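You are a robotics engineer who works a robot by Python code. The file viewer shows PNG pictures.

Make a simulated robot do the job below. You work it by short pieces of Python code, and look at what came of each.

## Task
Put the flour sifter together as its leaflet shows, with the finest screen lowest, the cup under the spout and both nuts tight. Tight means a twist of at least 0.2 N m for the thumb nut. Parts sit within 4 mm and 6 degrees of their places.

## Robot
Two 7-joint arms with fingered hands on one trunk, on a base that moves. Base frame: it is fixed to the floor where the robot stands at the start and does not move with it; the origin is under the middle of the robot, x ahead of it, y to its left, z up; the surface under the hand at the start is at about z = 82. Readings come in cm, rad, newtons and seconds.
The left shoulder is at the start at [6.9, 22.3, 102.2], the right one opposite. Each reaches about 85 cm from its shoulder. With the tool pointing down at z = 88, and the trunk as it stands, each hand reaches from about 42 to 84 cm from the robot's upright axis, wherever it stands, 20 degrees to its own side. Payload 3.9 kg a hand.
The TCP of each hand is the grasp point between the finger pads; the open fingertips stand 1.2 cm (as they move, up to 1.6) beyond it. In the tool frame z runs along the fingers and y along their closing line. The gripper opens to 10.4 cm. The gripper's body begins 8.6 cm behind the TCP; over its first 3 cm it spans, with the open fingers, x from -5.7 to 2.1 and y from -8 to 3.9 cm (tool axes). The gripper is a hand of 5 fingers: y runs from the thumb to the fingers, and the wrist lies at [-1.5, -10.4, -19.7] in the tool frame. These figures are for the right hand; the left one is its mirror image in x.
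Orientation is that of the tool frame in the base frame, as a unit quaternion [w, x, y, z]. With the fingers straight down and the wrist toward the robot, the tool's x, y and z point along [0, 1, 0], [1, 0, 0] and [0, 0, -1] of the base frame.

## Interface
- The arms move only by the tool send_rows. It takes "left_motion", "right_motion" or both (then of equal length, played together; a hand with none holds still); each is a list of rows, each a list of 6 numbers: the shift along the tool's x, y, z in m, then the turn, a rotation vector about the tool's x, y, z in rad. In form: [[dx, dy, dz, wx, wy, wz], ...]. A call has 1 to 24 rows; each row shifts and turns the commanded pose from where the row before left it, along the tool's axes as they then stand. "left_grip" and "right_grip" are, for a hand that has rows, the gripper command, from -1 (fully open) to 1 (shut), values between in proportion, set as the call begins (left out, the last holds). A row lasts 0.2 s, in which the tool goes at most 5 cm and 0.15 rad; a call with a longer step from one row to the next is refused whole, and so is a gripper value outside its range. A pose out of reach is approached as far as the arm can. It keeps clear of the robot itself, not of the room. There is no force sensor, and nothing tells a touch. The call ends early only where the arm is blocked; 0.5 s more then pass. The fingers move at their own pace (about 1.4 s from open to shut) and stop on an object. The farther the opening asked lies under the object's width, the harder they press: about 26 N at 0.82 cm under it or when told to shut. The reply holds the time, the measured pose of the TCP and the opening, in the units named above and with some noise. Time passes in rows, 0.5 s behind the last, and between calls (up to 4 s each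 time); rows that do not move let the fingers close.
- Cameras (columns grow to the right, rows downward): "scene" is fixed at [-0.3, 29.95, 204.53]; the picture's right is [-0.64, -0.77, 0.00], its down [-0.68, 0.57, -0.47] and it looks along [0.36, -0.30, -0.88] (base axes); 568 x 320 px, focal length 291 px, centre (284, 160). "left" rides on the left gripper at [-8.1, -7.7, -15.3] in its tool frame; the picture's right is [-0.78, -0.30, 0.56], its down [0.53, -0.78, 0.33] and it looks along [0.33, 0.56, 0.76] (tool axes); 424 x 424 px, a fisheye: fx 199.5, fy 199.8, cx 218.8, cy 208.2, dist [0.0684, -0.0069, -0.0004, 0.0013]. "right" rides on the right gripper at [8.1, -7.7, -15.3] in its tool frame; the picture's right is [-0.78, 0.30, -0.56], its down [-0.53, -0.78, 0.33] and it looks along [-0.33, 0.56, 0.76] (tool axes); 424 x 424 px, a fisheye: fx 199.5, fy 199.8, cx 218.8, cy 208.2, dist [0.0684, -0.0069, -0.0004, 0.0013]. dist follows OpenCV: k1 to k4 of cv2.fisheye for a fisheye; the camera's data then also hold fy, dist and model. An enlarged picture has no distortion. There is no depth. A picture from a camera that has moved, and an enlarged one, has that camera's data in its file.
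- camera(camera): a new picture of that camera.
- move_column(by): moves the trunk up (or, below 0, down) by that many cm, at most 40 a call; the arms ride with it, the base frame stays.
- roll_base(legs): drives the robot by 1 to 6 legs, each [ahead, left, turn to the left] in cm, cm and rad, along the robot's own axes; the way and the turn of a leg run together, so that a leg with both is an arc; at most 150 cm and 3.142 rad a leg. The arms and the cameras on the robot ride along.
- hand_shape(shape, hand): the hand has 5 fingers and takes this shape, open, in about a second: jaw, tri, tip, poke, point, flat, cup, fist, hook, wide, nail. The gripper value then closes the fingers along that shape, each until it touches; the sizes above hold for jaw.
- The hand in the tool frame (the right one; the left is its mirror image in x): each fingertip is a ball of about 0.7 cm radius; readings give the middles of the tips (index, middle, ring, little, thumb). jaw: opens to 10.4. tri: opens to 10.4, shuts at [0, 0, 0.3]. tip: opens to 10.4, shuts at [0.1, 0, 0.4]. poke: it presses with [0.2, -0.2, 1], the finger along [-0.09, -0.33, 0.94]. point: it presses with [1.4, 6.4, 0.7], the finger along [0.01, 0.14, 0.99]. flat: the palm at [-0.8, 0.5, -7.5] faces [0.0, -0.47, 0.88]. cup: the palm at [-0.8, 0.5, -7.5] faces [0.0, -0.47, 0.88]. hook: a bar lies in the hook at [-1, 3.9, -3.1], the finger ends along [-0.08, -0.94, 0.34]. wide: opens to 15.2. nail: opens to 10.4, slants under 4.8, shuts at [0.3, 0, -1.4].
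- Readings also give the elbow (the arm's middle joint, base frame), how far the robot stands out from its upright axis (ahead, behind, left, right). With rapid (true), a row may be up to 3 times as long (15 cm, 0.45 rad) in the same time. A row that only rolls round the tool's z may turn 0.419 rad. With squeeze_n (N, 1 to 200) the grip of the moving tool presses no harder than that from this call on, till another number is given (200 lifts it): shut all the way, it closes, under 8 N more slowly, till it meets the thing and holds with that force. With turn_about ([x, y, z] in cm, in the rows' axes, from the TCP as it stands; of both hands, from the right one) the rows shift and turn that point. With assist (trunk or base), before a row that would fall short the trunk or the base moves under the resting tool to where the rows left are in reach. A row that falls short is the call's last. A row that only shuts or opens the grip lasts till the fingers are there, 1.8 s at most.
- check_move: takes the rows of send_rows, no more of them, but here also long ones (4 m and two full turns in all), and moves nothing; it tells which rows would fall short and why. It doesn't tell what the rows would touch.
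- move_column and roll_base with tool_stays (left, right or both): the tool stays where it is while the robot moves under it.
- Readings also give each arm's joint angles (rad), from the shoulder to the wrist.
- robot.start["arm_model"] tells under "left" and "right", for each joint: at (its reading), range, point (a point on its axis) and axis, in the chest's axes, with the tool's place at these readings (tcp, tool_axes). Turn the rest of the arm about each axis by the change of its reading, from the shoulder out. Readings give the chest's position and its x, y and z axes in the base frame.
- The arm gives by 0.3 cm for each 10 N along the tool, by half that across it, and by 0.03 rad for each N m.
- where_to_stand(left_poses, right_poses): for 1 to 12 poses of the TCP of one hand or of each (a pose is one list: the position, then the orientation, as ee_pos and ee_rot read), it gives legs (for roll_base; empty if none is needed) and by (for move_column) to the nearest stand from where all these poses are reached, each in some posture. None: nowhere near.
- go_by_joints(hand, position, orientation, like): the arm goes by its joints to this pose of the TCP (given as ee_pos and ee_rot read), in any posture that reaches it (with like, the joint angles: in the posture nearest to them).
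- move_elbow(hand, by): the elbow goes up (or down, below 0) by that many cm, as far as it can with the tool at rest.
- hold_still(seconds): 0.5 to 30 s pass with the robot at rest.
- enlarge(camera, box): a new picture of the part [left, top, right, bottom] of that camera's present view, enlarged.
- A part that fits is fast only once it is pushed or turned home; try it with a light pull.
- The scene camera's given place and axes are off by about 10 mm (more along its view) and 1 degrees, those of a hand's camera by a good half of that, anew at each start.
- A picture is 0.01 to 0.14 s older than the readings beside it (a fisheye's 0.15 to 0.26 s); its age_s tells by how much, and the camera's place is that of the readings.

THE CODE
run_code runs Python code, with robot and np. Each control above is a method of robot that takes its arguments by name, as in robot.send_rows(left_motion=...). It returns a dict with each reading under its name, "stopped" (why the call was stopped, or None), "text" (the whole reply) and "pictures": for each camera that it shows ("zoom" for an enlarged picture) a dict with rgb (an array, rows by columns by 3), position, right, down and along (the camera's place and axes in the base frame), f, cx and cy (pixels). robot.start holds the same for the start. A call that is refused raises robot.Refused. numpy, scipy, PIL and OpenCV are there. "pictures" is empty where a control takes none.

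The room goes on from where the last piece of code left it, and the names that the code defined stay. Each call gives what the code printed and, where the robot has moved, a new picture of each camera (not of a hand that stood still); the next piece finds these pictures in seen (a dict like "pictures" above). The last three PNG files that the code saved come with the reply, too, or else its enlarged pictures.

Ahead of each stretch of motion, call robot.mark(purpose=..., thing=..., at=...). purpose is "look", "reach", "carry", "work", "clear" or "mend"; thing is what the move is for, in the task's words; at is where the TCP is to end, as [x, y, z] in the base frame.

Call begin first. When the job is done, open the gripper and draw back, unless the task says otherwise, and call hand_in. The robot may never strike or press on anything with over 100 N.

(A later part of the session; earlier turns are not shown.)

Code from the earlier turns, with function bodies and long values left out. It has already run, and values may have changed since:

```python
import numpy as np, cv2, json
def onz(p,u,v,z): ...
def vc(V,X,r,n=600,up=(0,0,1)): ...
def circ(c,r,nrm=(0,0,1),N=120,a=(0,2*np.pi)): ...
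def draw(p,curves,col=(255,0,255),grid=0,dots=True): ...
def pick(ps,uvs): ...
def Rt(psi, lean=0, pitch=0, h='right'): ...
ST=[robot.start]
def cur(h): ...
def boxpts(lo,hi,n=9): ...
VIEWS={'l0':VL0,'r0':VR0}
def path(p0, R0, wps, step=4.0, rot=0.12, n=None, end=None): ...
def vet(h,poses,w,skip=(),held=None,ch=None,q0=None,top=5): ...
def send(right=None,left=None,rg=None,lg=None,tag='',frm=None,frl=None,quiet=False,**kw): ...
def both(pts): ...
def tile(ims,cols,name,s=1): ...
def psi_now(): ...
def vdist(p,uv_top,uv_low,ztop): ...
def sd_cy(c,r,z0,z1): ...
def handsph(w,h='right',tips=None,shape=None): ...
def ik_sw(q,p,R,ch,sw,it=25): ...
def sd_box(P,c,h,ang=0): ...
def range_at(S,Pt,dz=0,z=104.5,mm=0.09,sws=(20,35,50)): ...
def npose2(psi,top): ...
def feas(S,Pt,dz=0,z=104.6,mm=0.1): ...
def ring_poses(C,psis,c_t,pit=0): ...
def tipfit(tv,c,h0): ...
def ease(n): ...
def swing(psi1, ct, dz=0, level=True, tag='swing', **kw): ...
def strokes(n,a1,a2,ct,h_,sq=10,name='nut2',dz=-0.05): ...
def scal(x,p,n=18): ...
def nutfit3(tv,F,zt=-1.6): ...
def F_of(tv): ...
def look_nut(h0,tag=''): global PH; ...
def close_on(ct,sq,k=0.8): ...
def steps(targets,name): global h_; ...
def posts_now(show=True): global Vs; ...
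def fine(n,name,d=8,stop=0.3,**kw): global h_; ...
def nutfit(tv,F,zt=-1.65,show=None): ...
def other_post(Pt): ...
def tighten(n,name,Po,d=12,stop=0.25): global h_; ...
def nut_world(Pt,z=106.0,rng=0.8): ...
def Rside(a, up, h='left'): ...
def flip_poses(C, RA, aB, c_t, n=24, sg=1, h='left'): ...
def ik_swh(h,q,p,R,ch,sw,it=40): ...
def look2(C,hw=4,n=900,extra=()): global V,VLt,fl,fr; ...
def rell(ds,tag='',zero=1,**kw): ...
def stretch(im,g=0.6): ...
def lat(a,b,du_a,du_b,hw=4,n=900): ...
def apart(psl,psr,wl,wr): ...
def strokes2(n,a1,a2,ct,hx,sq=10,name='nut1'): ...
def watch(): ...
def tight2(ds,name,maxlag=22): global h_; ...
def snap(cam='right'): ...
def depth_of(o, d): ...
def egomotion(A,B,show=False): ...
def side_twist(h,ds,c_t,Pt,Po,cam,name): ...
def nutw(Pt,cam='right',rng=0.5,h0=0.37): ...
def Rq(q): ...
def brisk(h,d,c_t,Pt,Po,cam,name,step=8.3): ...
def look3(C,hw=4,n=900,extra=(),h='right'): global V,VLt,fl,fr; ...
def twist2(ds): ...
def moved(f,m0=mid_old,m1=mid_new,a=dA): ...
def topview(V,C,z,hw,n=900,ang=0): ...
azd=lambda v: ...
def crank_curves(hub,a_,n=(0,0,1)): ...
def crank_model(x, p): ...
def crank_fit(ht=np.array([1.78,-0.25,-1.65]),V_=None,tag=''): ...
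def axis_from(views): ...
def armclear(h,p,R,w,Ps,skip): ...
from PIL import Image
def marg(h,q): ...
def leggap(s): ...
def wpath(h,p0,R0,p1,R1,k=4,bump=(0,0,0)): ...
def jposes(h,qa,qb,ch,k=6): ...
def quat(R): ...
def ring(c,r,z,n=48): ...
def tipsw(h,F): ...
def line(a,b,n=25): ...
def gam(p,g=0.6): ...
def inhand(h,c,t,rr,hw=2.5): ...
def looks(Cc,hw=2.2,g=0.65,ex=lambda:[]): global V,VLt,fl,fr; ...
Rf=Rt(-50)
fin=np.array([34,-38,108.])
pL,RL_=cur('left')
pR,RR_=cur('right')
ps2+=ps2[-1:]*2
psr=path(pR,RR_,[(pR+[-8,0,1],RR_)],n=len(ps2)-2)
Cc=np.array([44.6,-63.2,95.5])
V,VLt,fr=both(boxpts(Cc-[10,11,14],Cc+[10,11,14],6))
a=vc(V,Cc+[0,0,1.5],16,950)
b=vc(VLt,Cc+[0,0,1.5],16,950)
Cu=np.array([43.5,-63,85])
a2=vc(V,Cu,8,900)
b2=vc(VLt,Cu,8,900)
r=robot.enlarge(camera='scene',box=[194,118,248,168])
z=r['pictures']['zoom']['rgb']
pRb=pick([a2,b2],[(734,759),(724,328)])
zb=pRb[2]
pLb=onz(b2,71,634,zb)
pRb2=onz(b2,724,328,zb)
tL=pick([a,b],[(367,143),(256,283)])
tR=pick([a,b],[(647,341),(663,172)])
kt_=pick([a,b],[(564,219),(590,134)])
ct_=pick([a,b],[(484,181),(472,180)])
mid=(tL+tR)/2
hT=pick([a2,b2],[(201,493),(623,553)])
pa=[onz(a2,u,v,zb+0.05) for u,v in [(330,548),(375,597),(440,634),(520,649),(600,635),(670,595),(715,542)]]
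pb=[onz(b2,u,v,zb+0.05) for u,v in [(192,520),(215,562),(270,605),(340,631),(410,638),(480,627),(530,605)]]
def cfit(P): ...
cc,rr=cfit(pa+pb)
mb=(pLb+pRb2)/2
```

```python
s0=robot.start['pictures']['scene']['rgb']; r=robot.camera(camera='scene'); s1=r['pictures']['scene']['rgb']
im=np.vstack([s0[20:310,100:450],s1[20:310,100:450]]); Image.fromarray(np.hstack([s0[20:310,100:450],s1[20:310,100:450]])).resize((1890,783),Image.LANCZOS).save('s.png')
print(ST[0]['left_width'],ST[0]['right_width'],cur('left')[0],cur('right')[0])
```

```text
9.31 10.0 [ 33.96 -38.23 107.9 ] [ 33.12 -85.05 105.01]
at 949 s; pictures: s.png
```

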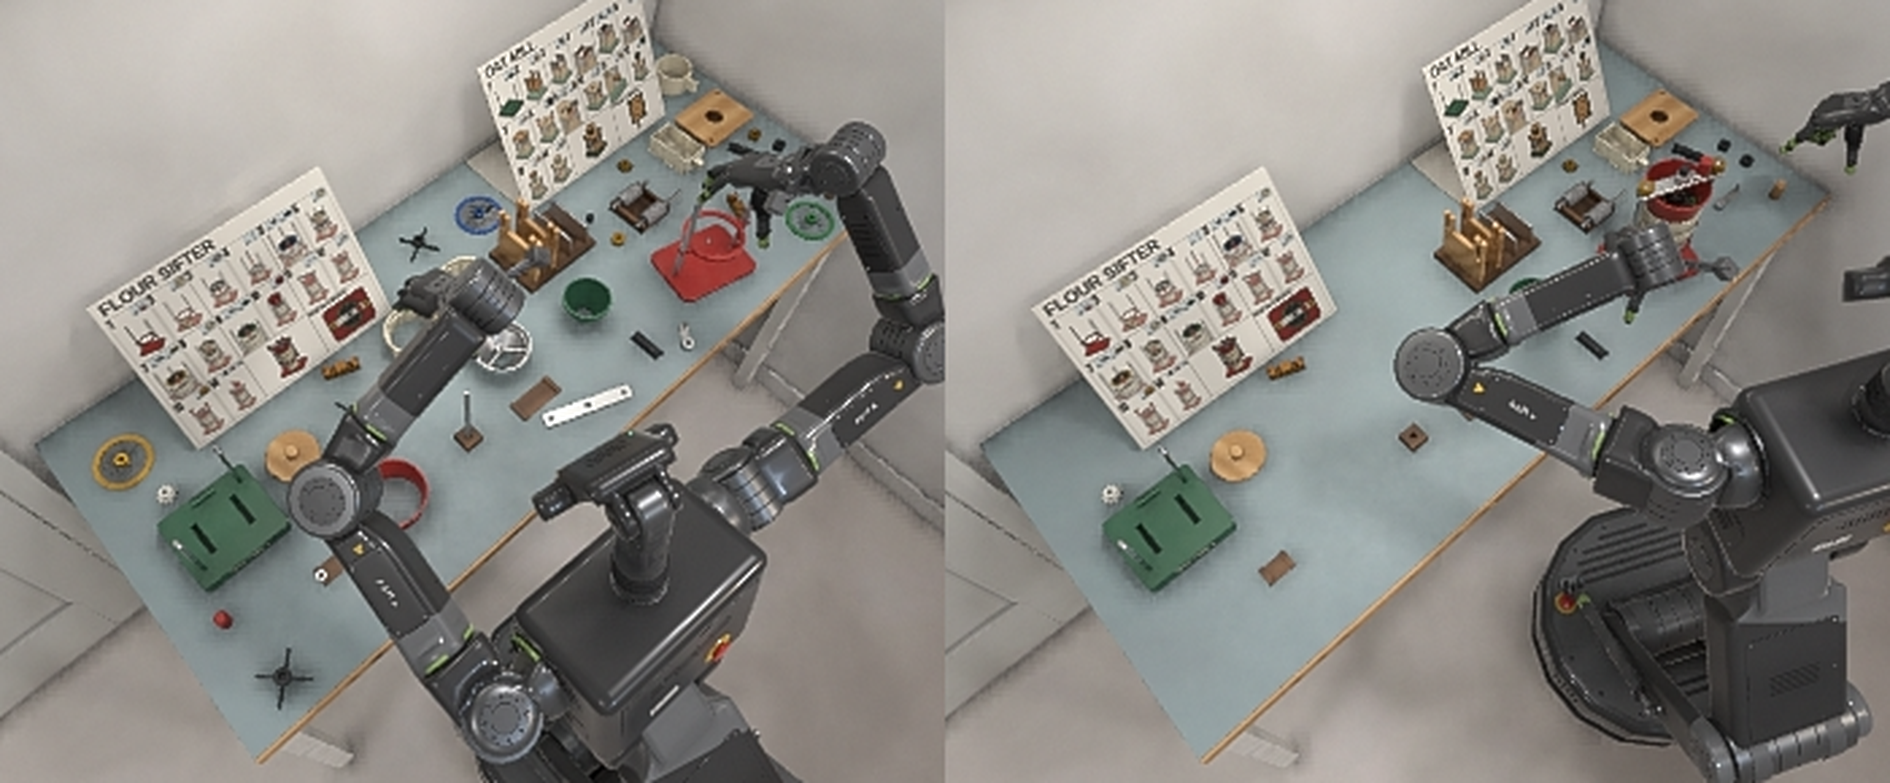

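Request:
hand_in()

```text
Handed in.
```

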